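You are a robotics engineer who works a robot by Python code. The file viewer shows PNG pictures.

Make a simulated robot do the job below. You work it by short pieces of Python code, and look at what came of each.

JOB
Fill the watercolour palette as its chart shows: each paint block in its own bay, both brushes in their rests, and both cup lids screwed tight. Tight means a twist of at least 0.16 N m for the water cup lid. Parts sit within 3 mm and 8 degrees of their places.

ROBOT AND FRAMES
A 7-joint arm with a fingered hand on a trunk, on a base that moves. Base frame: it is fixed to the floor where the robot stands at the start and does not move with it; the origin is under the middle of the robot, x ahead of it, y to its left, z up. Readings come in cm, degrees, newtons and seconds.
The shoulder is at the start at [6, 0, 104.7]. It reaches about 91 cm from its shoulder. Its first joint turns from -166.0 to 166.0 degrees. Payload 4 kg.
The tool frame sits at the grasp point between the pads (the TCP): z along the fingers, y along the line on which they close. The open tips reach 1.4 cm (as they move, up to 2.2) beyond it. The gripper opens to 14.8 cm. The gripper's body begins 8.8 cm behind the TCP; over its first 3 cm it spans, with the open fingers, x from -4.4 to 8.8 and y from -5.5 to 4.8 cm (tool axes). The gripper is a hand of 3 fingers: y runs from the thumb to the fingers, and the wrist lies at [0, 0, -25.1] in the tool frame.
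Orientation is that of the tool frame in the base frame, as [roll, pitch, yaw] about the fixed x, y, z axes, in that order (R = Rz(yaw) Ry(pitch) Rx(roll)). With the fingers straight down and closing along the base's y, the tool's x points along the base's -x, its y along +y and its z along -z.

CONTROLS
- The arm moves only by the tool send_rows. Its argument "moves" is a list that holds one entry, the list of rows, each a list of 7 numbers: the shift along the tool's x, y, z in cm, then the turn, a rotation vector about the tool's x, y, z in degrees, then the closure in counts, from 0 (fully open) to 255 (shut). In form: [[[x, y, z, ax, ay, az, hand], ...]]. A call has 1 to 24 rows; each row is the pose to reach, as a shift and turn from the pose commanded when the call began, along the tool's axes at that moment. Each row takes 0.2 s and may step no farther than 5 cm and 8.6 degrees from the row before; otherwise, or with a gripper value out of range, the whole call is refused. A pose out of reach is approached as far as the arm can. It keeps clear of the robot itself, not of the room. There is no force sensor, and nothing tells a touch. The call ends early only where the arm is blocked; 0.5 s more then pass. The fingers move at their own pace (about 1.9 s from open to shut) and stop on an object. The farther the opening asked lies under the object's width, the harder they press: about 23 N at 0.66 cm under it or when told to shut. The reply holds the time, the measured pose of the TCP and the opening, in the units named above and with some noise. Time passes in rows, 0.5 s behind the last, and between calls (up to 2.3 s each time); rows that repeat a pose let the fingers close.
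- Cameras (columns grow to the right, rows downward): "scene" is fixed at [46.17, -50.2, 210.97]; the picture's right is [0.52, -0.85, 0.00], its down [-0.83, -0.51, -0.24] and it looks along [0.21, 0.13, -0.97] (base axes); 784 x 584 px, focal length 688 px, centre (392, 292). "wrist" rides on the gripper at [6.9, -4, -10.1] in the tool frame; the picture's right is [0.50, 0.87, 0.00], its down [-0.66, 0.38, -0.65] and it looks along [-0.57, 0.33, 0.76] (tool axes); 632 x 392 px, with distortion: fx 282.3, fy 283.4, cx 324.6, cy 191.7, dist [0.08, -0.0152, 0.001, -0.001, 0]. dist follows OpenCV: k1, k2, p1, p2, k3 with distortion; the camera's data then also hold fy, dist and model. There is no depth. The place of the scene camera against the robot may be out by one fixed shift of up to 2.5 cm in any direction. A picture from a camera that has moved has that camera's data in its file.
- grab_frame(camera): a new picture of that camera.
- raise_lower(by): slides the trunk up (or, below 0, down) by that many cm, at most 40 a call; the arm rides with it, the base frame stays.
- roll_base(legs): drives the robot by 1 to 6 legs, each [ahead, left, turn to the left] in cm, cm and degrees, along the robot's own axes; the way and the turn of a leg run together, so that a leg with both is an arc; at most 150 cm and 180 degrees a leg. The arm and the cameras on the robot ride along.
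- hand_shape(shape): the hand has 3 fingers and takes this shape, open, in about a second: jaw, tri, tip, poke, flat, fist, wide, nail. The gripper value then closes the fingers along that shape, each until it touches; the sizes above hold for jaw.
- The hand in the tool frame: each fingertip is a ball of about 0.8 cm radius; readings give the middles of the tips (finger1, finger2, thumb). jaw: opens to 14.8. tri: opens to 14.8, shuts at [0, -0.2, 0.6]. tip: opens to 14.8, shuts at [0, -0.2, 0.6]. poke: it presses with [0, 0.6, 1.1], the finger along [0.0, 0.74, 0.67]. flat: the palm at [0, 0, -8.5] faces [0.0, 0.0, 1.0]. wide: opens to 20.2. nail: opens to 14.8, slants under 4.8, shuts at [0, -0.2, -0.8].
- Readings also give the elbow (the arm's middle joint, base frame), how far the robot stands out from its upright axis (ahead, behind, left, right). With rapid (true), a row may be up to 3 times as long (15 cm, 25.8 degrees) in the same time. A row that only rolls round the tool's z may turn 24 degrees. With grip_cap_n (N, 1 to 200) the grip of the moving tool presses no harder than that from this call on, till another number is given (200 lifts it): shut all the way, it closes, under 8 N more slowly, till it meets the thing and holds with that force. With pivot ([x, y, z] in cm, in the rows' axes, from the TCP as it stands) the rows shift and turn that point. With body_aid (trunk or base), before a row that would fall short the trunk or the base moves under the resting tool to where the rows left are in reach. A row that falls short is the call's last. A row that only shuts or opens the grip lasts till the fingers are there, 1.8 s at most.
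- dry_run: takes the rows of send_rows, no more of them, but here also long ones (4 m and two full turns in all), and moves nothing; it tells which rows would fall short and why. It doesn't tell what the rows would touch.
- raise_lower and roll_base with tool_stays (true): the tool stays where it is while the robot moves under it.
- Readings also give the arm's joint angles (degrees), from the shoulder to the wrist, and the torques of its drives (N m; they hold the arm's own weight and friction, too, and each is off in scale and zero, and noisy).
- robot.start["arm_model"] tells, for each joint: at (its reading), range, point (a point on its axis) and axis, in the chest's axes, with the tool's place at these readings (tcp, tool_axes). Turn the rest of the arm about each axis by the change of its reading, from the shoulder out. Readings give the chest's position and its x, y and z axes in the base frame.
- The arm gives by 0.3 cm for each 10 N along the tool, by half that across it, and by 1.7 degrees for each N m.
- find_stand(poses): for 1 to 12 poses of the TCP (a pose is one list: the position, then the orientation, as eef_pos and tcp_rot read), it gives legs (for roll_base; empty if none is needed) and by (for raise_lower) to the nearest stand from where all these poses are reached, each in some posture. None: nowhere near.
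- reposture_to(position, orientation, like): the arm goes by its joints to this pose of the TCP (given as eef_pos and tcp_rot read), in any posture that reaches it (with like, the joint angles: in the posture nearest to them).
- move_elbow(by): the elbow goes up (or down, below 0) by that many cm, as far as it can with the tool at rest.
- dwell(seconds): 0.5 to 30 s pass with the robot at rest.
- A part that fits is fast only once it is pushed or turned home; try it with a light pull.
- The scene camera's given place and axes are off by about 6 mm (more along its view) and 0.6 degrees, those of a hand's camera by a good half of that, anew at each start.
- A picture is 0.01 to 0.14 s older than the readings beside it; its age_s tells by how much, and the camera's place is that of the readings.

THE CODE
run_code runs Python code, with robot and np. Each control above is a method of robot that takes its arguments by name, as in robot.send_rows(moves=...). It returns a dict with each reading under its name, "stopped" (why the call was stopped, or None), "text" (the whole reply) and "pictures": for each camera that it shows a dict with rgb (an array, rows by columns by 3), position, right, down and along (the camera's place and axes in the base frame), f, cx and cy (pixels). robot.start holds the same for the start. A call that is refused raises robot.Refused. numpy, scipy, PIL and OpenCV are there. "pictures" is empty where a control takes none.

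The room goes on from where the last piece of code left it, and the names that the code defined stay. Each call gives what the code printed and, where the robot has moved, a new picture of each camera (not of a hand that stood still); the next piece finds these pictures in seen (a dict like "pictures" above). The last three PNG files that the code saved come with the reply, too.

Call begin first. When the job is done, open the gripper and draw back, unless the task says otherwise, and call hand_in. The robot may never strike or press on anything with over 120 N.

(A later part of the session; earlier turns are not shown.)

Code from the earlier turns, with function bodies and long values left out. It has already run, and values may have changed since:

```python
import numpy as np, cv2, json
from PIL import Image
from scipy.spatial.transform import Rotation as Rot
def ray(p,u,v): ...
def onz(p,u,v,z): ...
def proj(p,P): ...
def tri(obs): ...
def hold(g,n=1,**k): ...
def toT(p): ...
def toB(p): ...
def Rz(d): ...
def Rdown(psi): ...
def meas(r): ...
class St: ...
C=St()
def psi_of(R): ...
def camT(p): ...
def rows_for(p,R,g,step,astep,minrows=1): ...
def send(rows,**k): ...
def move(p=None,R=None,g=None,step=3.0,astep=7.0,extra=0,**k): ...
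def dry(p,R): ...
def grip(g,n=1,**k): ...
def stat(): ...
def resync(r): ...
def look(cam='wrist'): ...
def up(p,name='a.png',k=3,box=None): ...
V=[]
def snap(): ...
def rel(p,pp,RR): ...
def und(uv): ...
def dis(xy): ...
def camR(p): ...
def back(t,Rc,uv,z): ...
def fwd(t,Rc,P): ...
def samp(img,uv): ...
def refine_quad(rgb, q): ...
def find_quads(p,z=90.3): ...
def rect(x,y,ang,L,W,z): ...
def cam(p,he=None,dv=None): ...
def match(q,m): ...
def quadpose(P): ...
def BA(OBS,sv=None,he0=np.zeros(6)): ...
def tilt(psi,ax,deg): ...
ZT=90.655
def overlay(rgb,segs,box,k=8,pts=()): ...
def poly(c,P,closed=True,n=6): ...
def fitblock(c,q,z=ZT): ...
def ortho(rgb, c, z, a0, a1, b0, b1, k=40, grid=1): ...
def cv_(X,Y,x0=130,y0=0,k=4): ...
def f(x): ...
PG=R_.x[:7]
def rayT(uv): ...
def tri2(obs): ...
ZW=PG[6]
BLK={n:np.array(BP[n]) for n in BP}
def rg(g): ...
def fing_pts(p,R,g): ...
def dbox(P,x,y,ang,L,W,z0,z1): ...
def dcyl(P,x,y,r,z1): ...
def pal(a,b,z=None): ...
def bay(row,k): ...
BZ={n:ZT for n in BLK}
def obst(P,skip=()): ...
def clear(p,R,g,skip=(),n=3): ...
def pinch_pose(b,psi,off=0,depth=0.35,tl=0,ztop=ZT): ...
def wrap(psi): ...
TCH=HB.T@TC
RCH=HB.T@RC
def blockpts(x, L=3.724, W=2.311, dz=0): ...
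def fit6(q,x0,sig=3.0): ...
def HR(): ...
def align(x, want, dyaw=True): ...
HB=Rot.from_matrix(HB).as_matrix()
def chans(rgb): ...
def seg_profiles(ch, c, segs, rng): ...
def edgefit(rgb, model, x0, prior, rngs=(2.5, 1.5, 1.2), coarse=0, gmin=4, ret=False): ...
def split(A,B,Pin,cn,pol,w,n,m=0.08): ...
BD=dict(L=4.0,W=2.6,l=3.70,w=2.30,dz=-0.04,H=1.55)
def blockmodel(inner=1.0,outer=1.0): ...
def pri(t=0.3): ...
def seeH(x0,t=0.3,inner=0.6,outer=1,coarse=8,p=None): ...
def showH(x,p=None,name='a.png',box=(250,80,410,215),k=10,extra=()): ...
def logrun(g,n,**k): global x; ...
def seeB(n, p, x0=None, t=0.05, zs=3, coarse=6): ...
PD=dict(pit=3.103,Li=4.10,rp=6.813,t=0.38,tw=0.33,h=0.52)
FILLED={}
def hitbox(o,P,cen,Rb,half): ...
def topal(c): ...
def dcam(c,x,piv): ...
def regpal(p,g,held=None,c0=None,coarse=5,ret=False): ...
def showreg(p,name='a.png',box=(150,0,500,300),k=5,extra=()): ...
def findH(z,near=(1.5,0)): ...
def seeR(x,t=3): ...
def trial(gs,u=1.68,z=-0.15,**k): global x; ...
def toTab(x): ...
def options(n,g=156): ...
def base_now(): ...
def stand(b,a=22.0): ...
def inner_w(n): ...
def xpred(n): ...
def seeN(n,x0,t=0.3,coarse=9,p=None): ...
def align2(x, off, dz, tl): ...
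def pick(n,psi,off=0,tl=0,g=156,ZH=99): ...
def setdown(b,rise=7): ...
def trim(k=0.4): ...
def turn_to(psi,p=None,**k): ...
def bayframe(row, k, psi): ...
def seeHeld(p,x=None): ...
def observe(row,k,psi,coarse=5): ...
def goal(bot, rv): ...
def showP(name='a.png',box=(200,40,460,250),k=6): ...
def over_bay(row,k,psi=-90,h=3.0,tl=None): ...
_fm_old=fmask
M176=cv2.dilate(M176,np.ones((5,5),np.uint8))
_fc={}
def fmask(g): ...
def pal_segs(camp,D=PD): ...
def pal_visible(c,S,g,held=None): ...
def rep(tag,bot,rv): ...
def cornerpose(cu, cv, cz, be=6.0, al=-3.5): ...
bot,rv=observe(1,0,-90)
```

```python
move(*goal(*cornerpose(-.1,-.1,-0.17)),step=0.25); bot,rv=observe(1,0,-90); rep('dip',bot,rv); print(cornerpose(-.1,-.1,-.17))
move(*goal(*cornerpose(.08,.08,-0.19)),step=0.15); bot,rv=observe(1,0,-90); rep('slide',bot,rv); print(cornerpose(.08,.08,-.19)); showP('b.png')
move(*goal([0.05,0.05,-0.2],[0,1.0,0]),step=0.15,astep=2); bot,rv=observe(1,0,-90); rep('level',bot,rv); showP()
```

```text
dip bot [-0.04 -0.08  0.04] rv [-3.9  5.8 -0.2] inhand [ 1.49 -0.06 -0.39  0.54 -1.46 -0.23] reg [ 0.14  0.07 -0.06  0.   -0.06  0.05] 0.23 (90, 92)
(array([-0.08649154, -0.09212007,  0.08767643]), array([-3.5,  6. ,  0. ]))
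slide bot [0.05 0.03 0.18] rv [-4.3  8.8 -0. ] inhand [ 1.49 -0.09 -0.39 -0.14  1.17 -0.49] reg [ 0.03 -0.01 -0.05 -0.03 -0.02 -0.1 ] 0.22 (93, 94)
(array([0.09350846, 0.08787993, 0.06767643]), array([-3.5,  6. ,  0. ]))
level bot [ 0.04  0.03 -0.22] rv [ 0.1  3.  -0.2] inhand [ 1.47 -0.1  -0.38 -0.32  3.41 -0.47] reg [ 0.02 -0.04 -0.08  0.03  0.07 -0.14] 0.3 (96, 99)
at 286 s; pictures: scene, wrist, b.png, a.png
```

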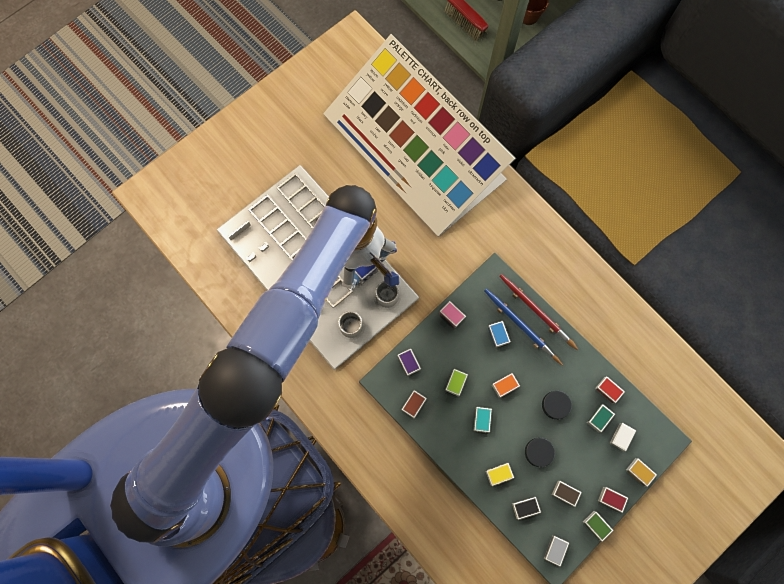

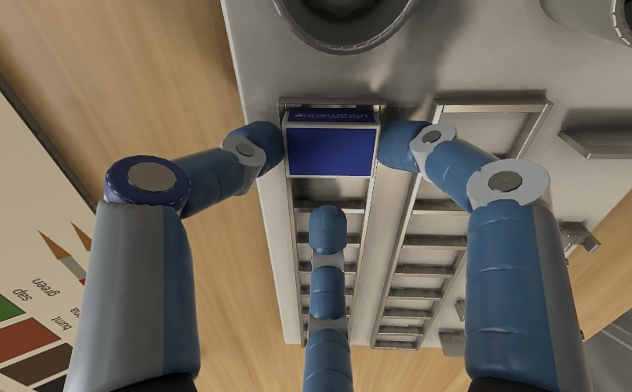

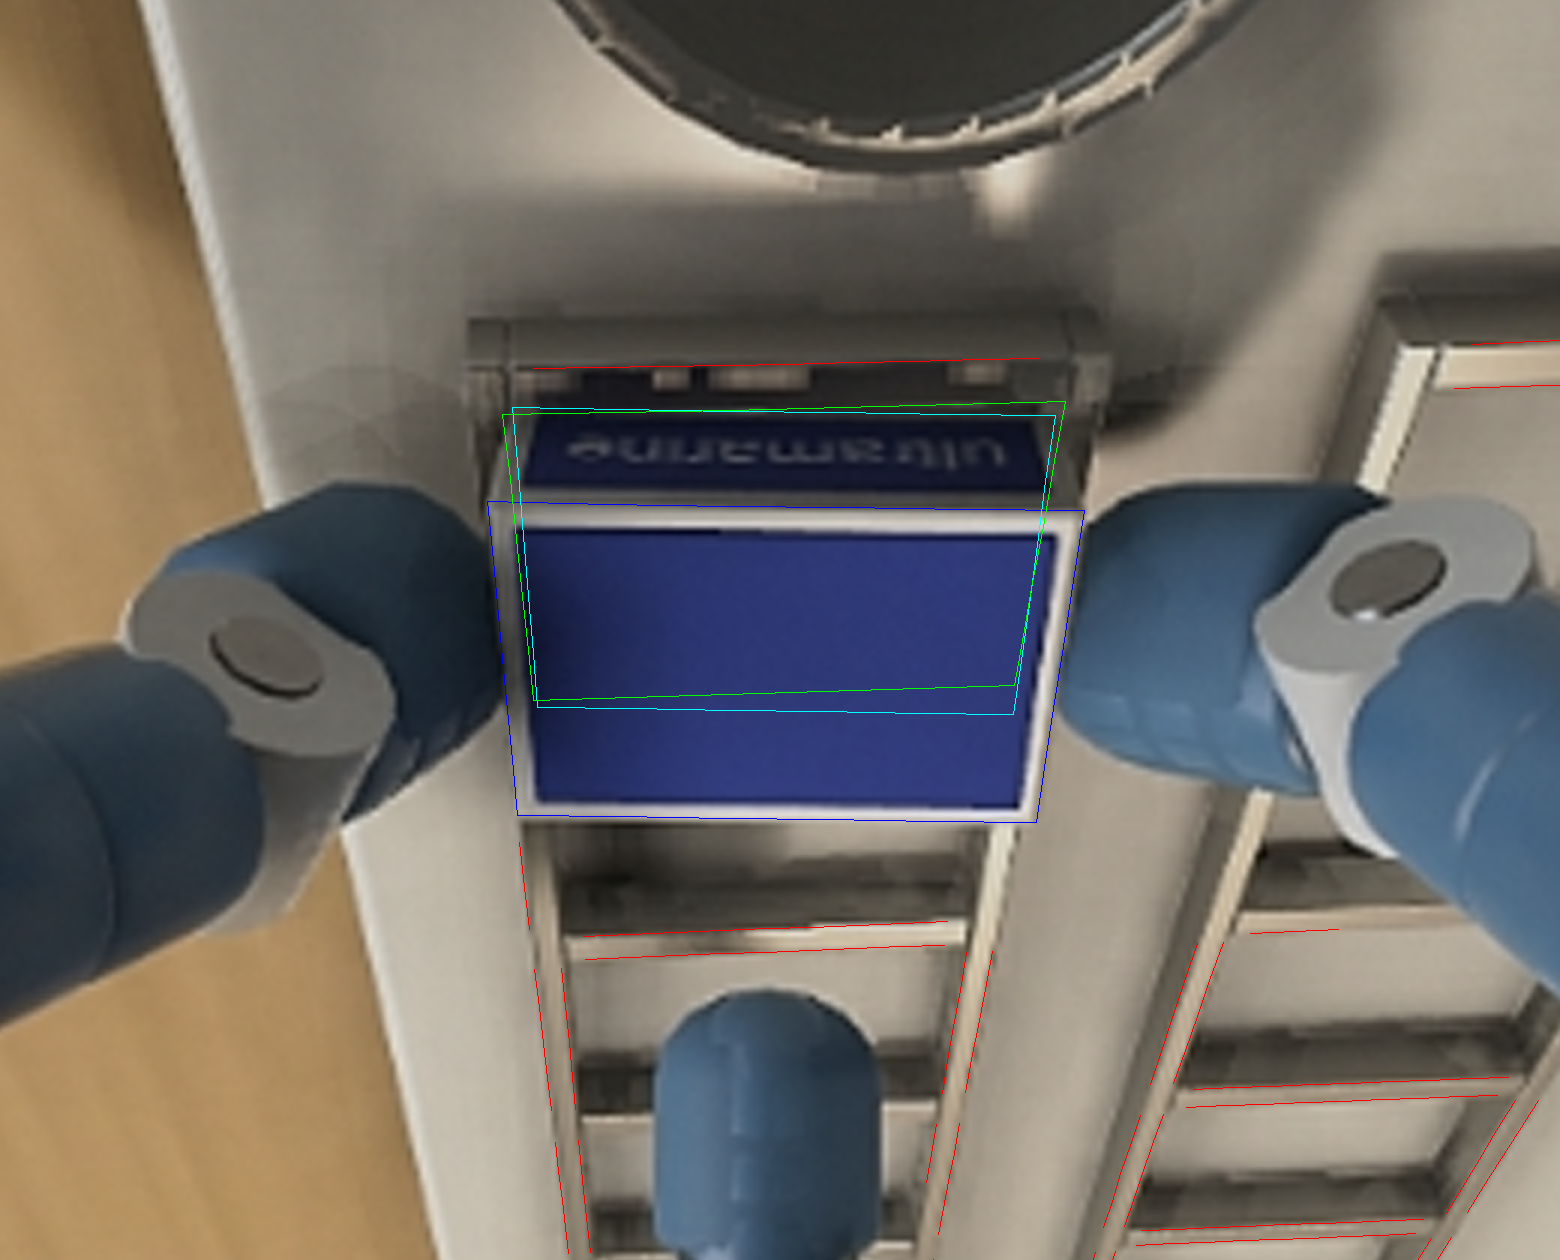

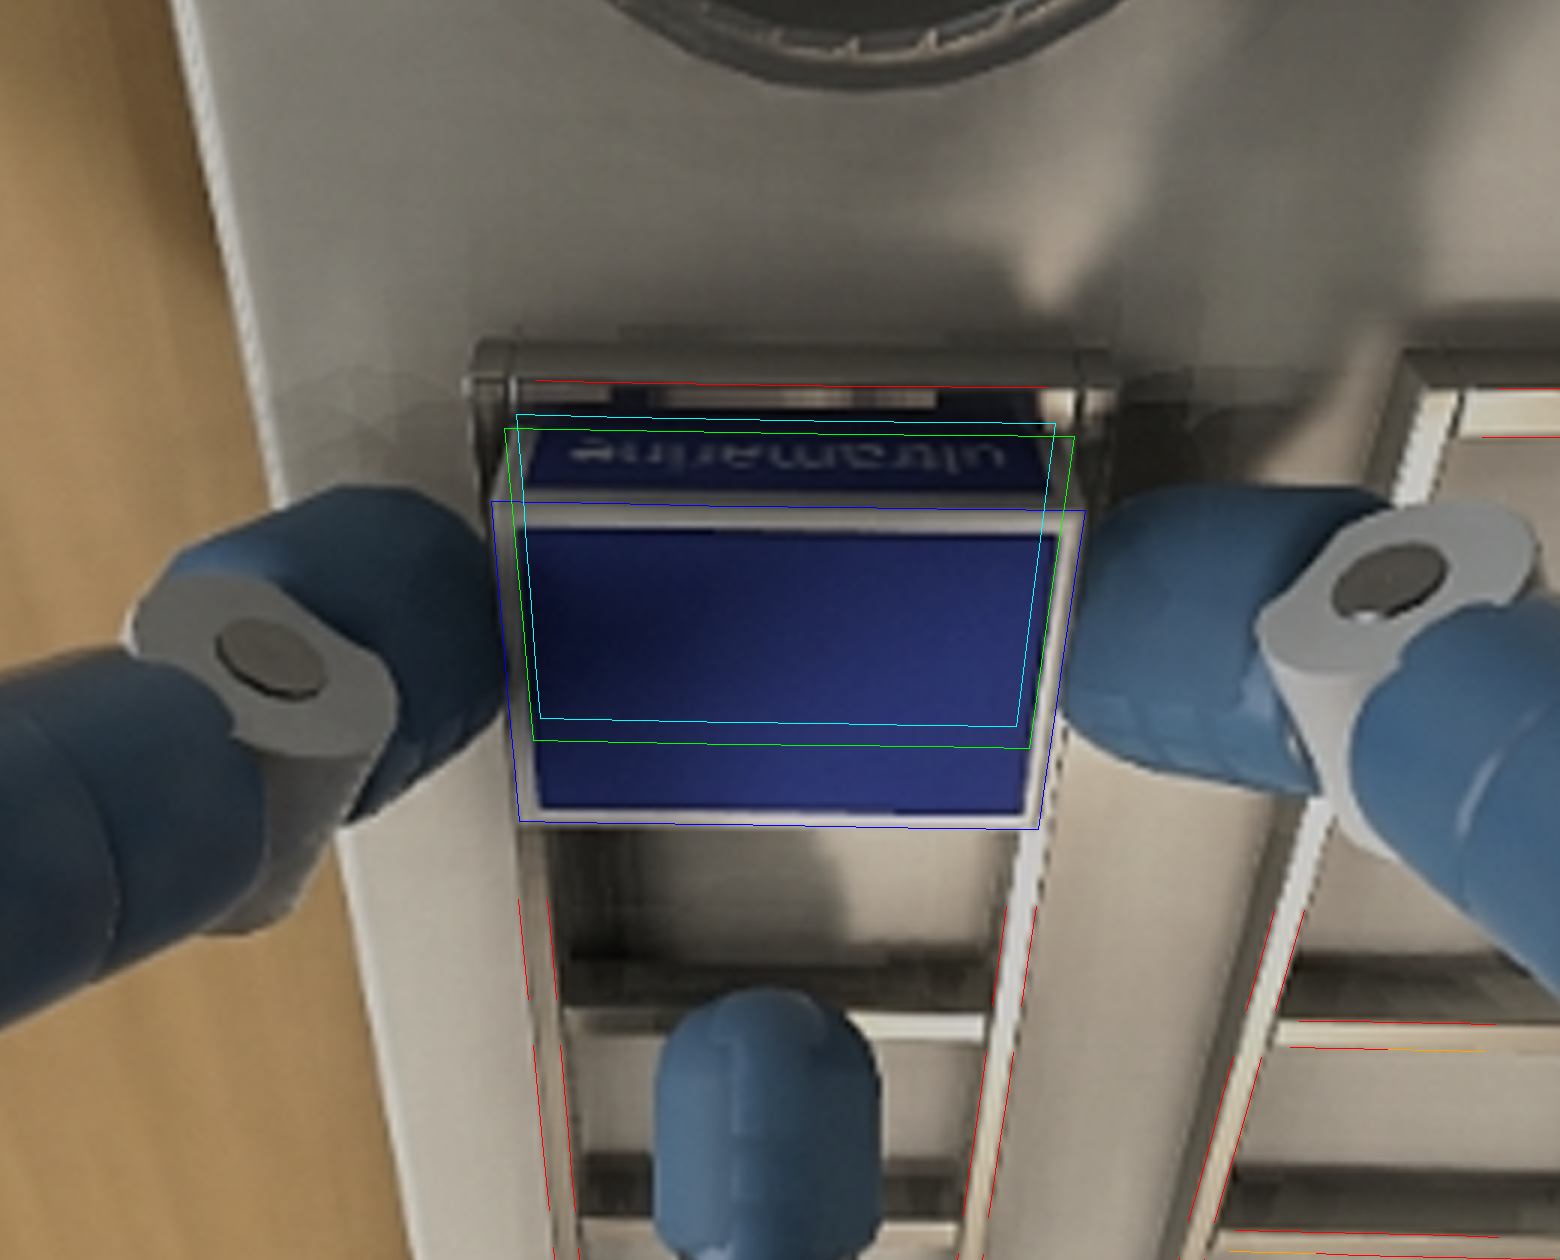

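```python
move(*goal([-0.01,0.0,-0.32],[0,3,0]),step=0.15,astep=2); bot,rv=observe(1,0,-90); rep('deep',bot,rv)
grip(168); grip(160); C.x=seeN('ultra',C.x+[0.05,0,-0.15,0,0,0],3); bot,rv=observe(1,0,-90); rep('released',bot,rv); showP()
```

```text
deep bot [ 0.01  0.   -0.37] rv [0.7 0.8 0.2] inhand [ 1.48 -0.09 -0.39  0.29  1.22 -0.33] reg [ 0.16  0.03 -0.11 -0.   -0.01 -0.21] 0.23 (96, 99)
released bot [ 0.03 -0.01 -0.43] rv [0.6 0.3 0.2] inhand [ 1.48 -0.1  -0.51  0.2   0.67 -0.72] reg [ 0.16  0.04 -0.11 -0.    0.    0.05] 0.25 (87, 88)
at 288 s; pictures: scene, wrist, a.png
```

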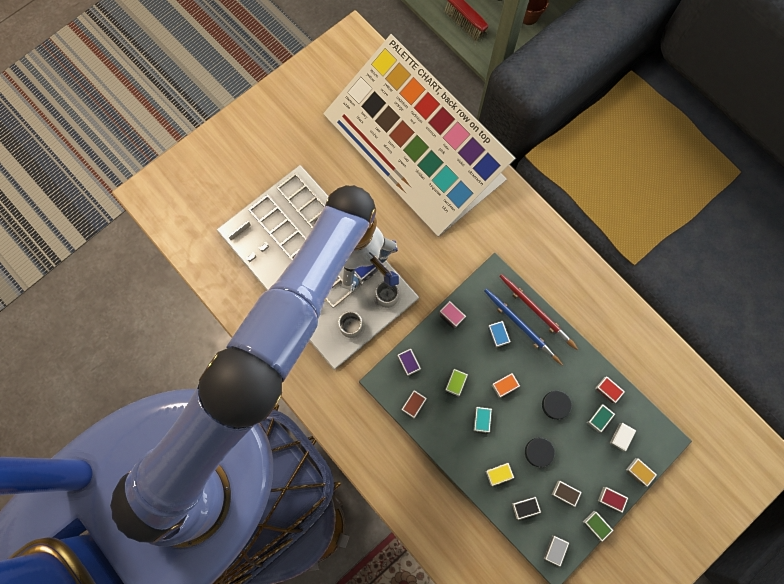

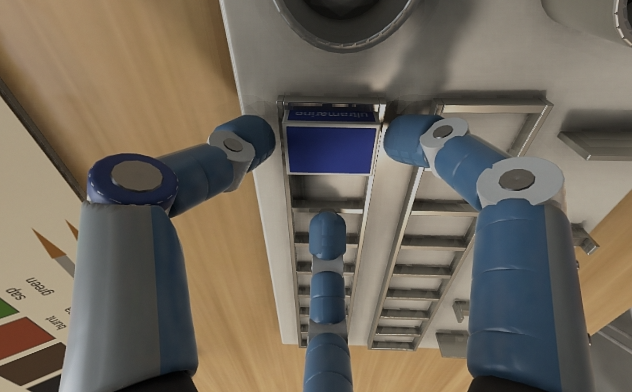

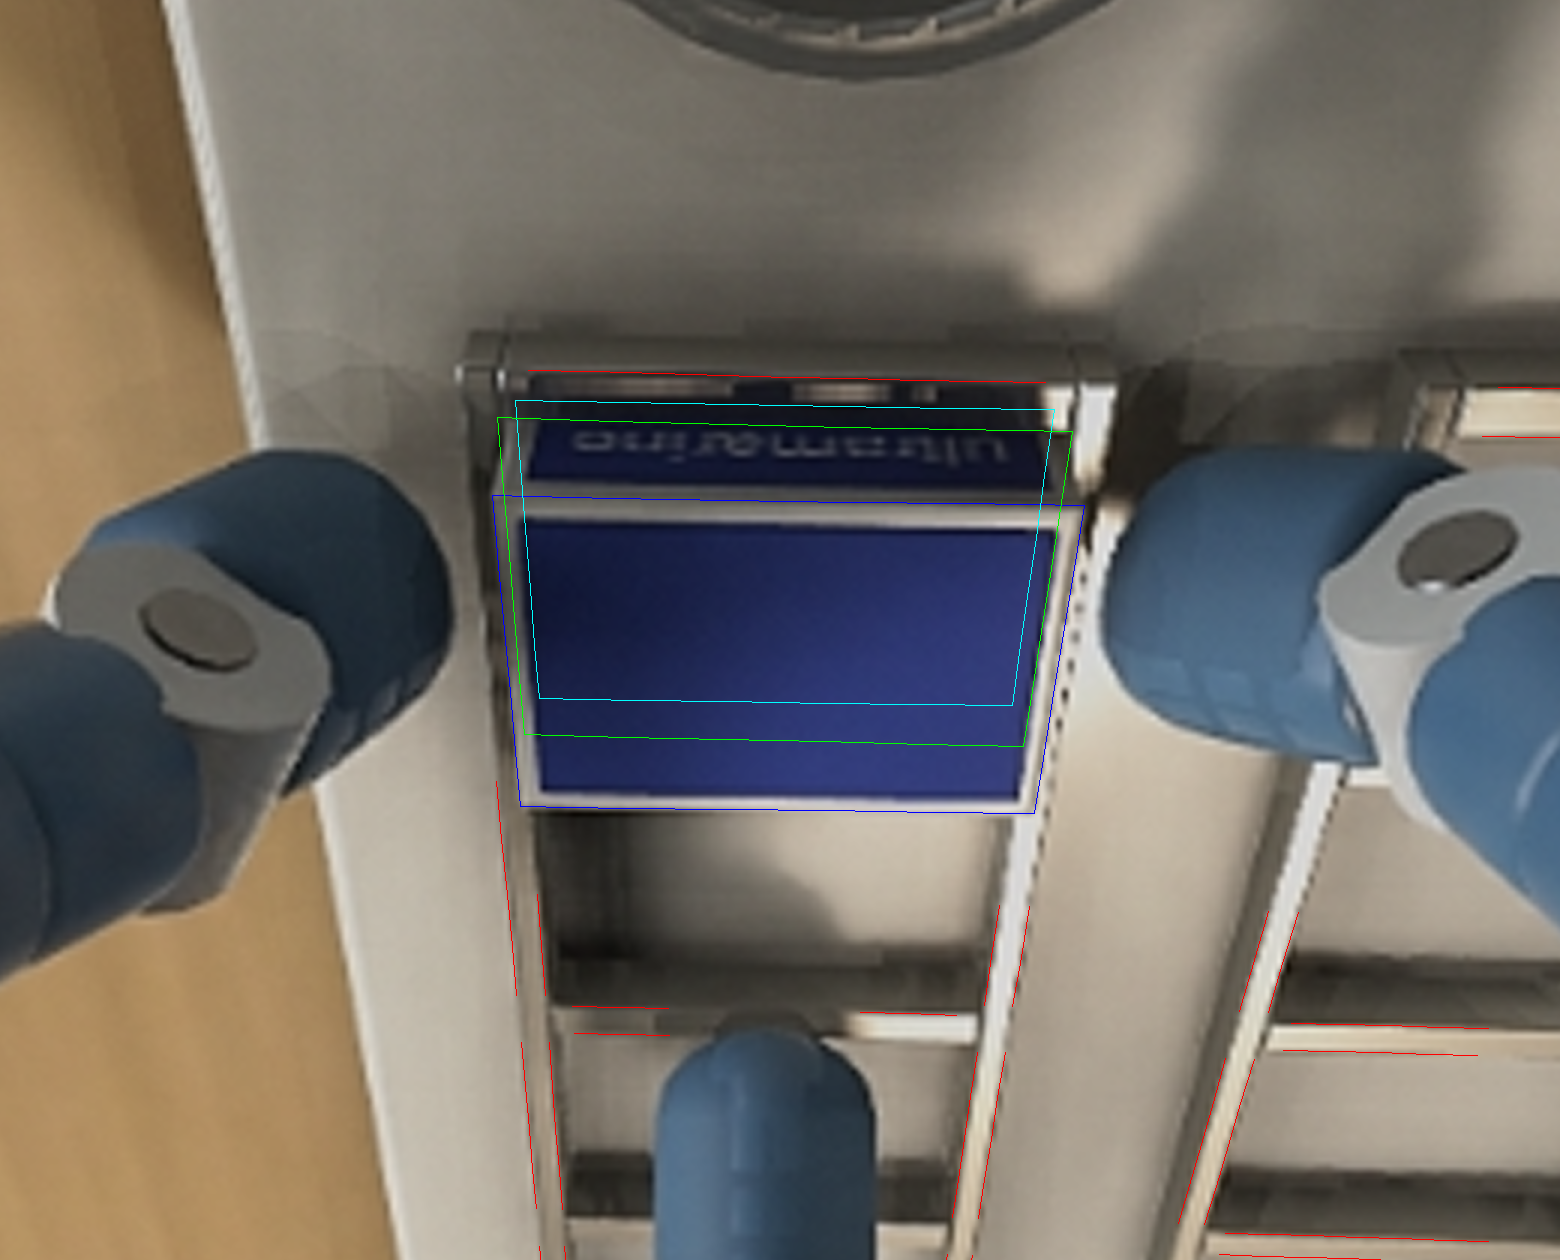

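```python
def mark(n,row,k):
    FILLED[row,k]=n; b=bay(row,k); BLK[n]=np.array([b[0],b[1],PG[2]]); BZ[n]=ZW+1.08; C.held=False
def lift(z=99):
    move(C.p+[0,0,1.6],step=0.6); move([C.p[0],C.p[1],z],psi_of(C.R),step=3); trim()
mark('ultra',1,0); lift()
def place(row,k,psi=-90,deep=-0.3,be=6.0,al=None,verbose=False,grel=162):
    n=C.n; al=(-3.5 if psi==-90 else 3.5) if al is None else al; sv=1 if al<0 else -1
    def ob(tag):
        bot,rv=observe(row,k,psi)
        if verbose or tag in('dip','level','released'): rep(' '+tag,bot,rv)
        return bot,rv
    over_bay(row,k,psi,2.2); ob('h2')
    move(*goal(*cornerpose(-.1,-.1,0.6,be,al)),step=0.8); ob('h.6')
    for it in range(3):
        tg=cornerpose(-.1,-.1,0.18,be,al); move(*goal(*tg),step=0.4); bot,rv=ob('h.2')
        if np.abs(bot-tg[0])[:2].max()<0.07 and abs(rv[2])<0.6: break
    move(*goal(*cornerpose(-.1,-.1,-0.19,be,al)),step=0.25); ob('dip')
    move(*goal(*cornerpose(.055,.055,-0.21,be,al)),step=0.15); ob('slide')
    move(*goal([0.035,0.035*sv,-0.2],[0,1.5,0]),step=0.15,astep=2); bot,rv=ob('level')
    if bot[2]>-0.08 or np.abs(bot[:2]).max()>0.13 or abs(rv[0])>2.5 or abs(rv[1])>7: showP(); raise RuntimeError('not in')
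    if deep<-0.22: move(*goal([0,0,deep],[0,min(rv[1],2.0),0]),step=0.15,astep=2); bot,rv=ob('deep')
    grip(168)
    if grel<168: grip(grel)
    ob_=C.ob; xs=np.r_[ob_['Rh'].T@(np.array([0,0,1.08])-ob_['th']),Rot.from_matrix(ob_['Rh'].T).as_rotvec(degrees=True)]
    C.x=xs; bot,rv=ob('released'); showP(n+'.png',(220,50,440,230),4)
    if bot[2]>-0.33 or np.abs(rv).max()>3: raise RuntimeError('not seated')
    mark(n,row,k); lift()
pick('violet',-195); place(1,1,verbose=True)
```

```text
violet seen [ 72.82 -21.79  74.34] 90.63 moved [ 0.2 -0.  -0.2]
 before grip [ 1.82 -0.02 -0.12 -0.04  0.02 -0.03]
 held [ 1.69 -0.01 -0.24 -1.16  0.56 -0.36] 4.48
 h2 bot [ 0.14 -0.07  2.14] rv [-1.   2.4 -0.3] inhand [ 1.71 -0.01 -0.27 -0.93  2.34 -0.36] reg [ 0.01 -0.12 -0.06 -0.06  0.18 -0.02] 0.26 (102, 106)
 h.6 bot [-0.12 -0.01  0.79] rv [-3.4  6.1 -0.4] inhand [ 1.71 -0.01 -0.28 -0.78  2.35 -0.42] reg [-0.03 -0.   -0.12  0.   -0.04 -0.02] 0.26 (99, 104)
 h.2 bot [-0.16  0.03  0.4 ] rv [-3.3  5.8  0.2] inhand [ 1.71 -0.01 -0.27 -0.71  2.32 -0.43] reg [ 0.07 -0.07 -0.05 -0.06 -0.09  0.02] 0.26 (103, 105)
 h.2 bot [-0.06 -0.19  0.48] rv [-3.2  5.7  0.2] inhand [ 1.71 -0.01 -0.28 -0.64  2.27 -0.45] reg [-0.09  0.1  -0.07 -0.06 -0.03  0.06] 0.27 (99, 105)
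 h.2 bot [-0.1  -0.11  0.35] rv [-3.9  6.2 -0.2] inhand [ 1.71 -0.01 -0.28 -0.65  2.28 -0.43] reg [-0.02 -0.04 -0.02 -0.02 -0.07  0.  ] 0.24 (100, 105)
 dip bot [-0.12 -0.04  0.23] rv [-3.7  5.8 -0.1] inhand [ 1.71 -0.01 -0.28 -0.79  2.35 -0.36] reg [ 0.1   0.01 -0.01 -0.16 -0.04  0.09] 0.26 (101, 105)
 slide bot [0.03 0.05 0.01] rv [-2.6  8.9  0.1] inhand [ 1.68 -0.05 -0.27  0.01  5.06 -0.14] reg [ 0.15 -0.03 -0.   -0.15 -0.13  0.12] 0.29 (111, 112)
 level bot [-0.05  0.03 -0.12] rv [-0.1 -2.  -0.2] inhand [ 1.68 -0.06 -0.27 -0.13  1.36 -0.34] reg [ 0.01 -0.04  0.01 -0.03  0.01 -0.17] 0.27 (104, 110)
 deep bot [-0.04  0.01 -0.15] rv [-0.3 -2.6 -0. ] inhand [ 1.67 -0.04 -0.28 -0.38  0.68 -0.19] reg [ 0.01 -0.04  0.02 -0.02  0.02 -0.16] 0.32 (104, 110)
 released bot [-0.03  0.04 -0.39] rv [0.6 0.2 0.1] inhand [ 1.57 -0.05 -0.53  0.42  3.69 -0.31] reg [ 0.09 -0.03  0.01 -0.17  0.01  0.03] 0.29 (102, 104)
at 316 s; pictures: scene, wrist, violet.png
```

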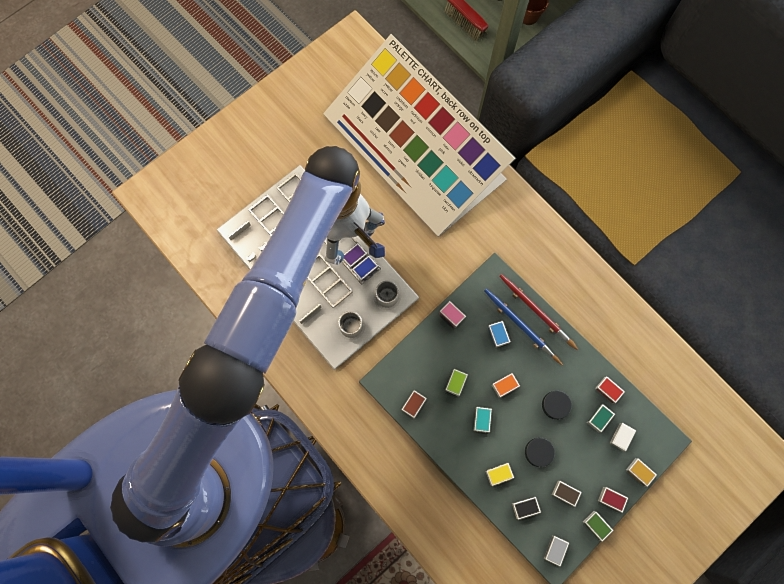

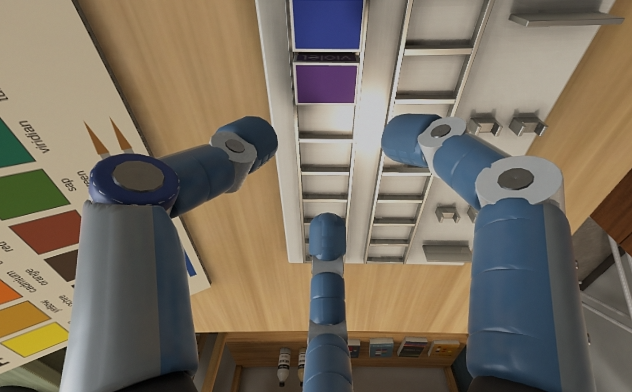

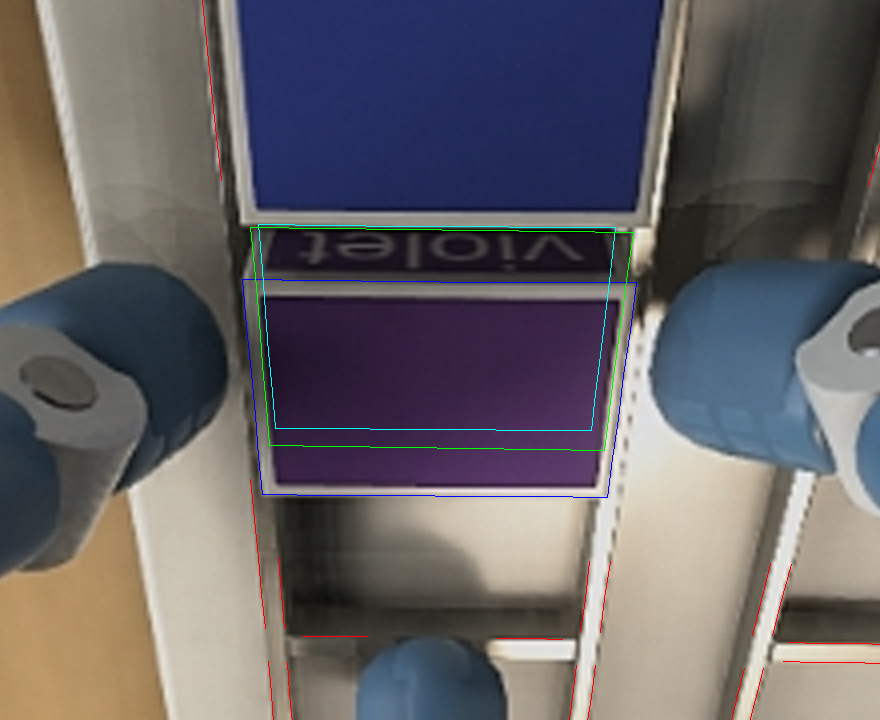

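```python
def place(row,k,psi=-90,deep=-0.3,be=6.0,al=None,verbose=False,grel=162,minlean=1.0):
    n=C.n; al=(-3.5 if psi==-90 else 3.5) if al is None else al; sv=1 if al<0 else -1
    def ob(tag):
        bot,rv=observe(row,k,psi)
        if verbose or tag in('dip','level','deep','released'): rep(' '+tag,bot,rv)
        return bot,rv
    over_bay(row,k,psi,2.2); ob('h2')
    move(*goal(*cornerpose(-.1,-.1,0.6,be,al)),step=0.8); ob('h.6')
    for it in range(3):
        tg=cornerpose(-.1,-.1,0.18,be,al); move(*goal(*tg),step=0.4); bot,rv=ob('h.2')
        if np.abs(bot-tg[0])[:2].max()<0.09 and abs(rv[2])<0.7: break
    move(*goal(*cornerpose(-.1,-.1,-0.19,be,al)),step=0.25); ob('dip')
    move(*goal(*cornerpose(.05,.05,-0.21,be,al)),step=0.15); ob('slide')
    ry=lambda: max(1.0,C.x[4]+minlean)
    move(*goal([0.03,0.03*sv,-0.18],[0,ry(),0]),step=0.15,astep=2); bot,rv=ob('level')
    if bot[2]>-0.06 or np.abs(bot[:2]).max()>0.13 or abs(rv[0])>2.5 or abs(rv[1])>9: showP(); raise RuntimeError('not in')
    if deep<-0.22 and bot[2]>deep+0.06: move(*goal([0,0,deep+0.011*ry()],[0,ry(),0]),step=0.15,astep=2); bot,rv=ob('deep')
    grip(168)
    if grel<168: grip(grel)
    ob_=C.ob; xs=np.r_[ob_['Rh'].T@(np.array([0,0,1.1])-ob_['th']),Rot.from_matrix(ob_['Rh'].T).as_rotvec(degrees=True)]
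    C.x=xs; bot,rv=ob('released'); showP(n+'.png',(220,50,440,230),4)
    if bot[2]>-0.33 or np.abs(rv).max()>3: raise RuntimeError('not seated')
    mark(n,row,k); lift()
pick('pink',-176); place(1,2)
```

```text
pink seen [ 84.35 -20.44 -85.35] 90.71 moved [ 0.  -0.1  0.2]
 before grip [ 1.66  0.01 -0.3  -0.2  -0.09 -0.04]
 held [ 1.42 -0.03 -0.42  0.02 -2.3  -1.41] 4.38
 dip bot [-0.04 -0.01 -0.04] rv [-3.4  5.5 -0. ] inhand [ 1.46 -0.03 -0.4  -0.43 -2.1  -1.45] reg [ 0.11 -0.01 -0.02 -0.04 -0.03  0.1 ] 0.26 (104, 107)
 level bot [-0.03 -0.02 -0.2 ] rv [ 0.3 -1.7 -0.1] inhand [ 1.45 -0.03 -0.41 -0.12 -4.62 -1.5 ] reg [-0.03 -0.08 -0.07 -0.05  0.01  0.06] 0.27 (105, 110)
 deep bot [-0.03  0.07 -0.22] rv [0.1 1.6 0.1] inhand [ 1.45 -0.04 -0.41 -0.18 -3.84 -1.39] reg [ 0.07 -0.04  0.   -0.17 -0.04  0.14] 0.3 (103, 108)
 released bot [ 0.05  0.06 -0.37] rv [ 0.3  0.4 -0.1] inhand [ 1.51 -0.05 -0.56  0.   -5.07 -1.47] reg [ 0.07 -0.05  0.01 -0.18 -0.03  0.12] 0.31 (108, 111)
at 340 s; pictures: scene, wrist, pink.png
```

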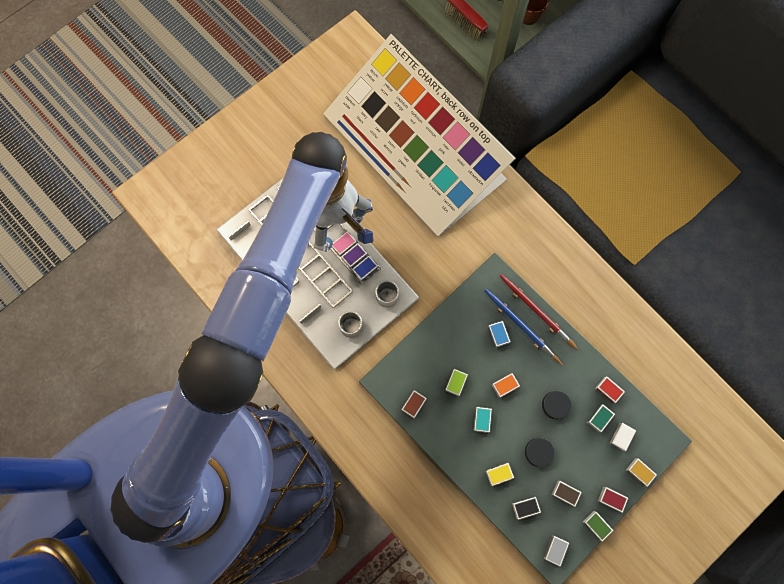

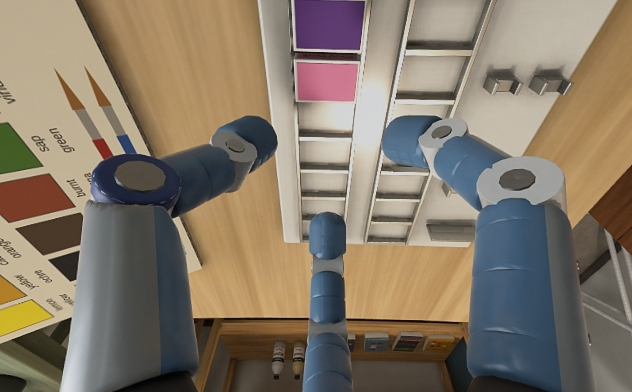

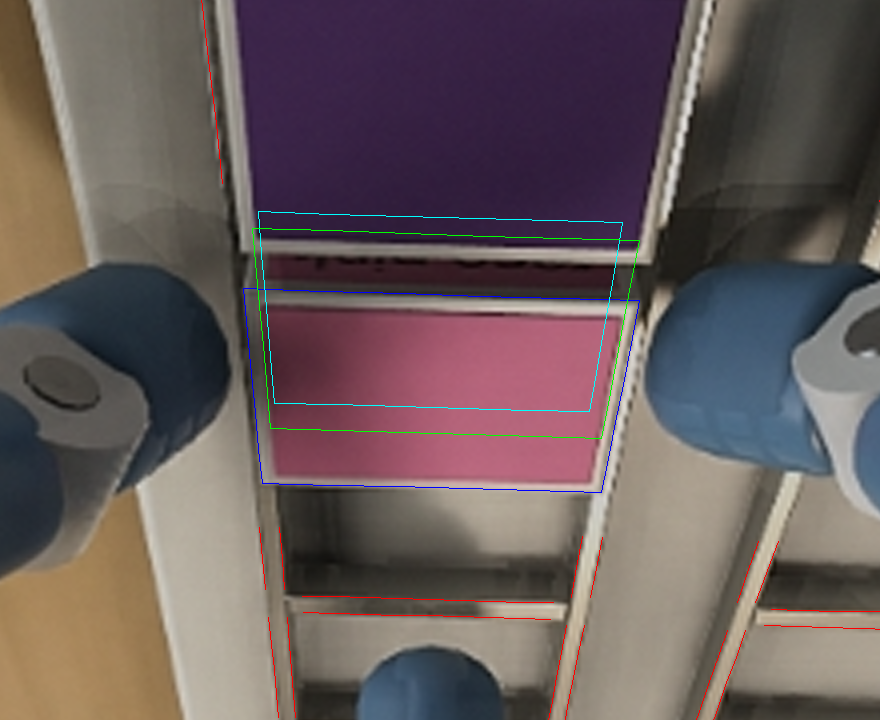

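```python
turn_to(-170,[70,-5,101],step=4); stand(-44)
n3=len(V)
for pp,ps in [([86,-30,99],-170),([88,-38,99],-180),([86,-52,100],-180),([80,-62,100],-180),([84,-57,100],-270)]:
    t=dry(pp,ps)
    if not t.startswith('every'): print(pp,t); continue
    turn_to(ps,pp,g=0); C.r=robot.dwell(seconds=0.5); p=snap(); c=cam(p)
    for d in find_quads(p):
        b,e=fitblock(c,d['q']); n=min(BLK,key=lambda n:np.linalg.norm(BLK[n][:2]-b[:2])); print(n,b.round(2),(b-BLK[n]).round(1),round(e,2))
o=ortho(V[n3+1]['rgb'],cam(V[n3+1]),90.3,84,101,-46,-18,60); Image.fromarray(o).save('a.png')
o=ortho(V[n3+3]['rgb'],cam(V[n3+3]),ZT,68,100,-70,-42,45); Image.fromarray(o).save('b.png')
up(V[n3],'c.png')
```

```text
base [ 22.3 -43.5] 0.0
cerulean [ 88.19 -28.47  66.82] [0.  0.1 0.2] 0.05
cerulean [ 88.13 -28.56  66.88] [-0.  -0.   0.2] 0.17
red [ 96.1  -48.71 -83.44] [-0.2 -0.2 -0.1] 0.12
crimson [ 83.32 -61.95 -66.72] [-0.1 -0.   3.3] 0.19
ochre [ 90.19 -62.03 -83.74] [-0.  -0.   0.4] 0.11
viridian [ 91.47 -51.06   8.19] [ 0.  -0.1 -0.4] 0.11
red [ 96.21 -48.62 -83.91] [-0.  -0.1 -0.6] 0.1
umber [ 78.18 -56.05 -68.94] [ 0.2 -0.   0.1] 0.08
sap [ 78.48 -63.24 -89.76] [   0.2   -0.  -173.8] 0.06
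crimson [ 83.43 -61.91 -66.94] [0.  0.  3.1] 0.04
ochre [ 90.29 -61.98 -84.26] [ 0.1  0.  -0.2] 0.13
viridian [ 91.59 -51.     8.73] [0.1 0.  0.1] 0.1
umber [ 77.98 -56.14 -68.99] [-0.  -0.1  0.1] 0.04
crimson [ 83.22 -61.99 -66.85] [-0.2 -0.1  3.1] 0.04
ochre [ 90.06 -62.03 -83.43] [-0.1 -0.   0.7] 0.12
sap [ 78.27 -63.35 -89.69] [  -0.    -0.2 -173.7] 0.16
at 357 s; pictures: scene, wrist, a.png, b.png, c.png
```

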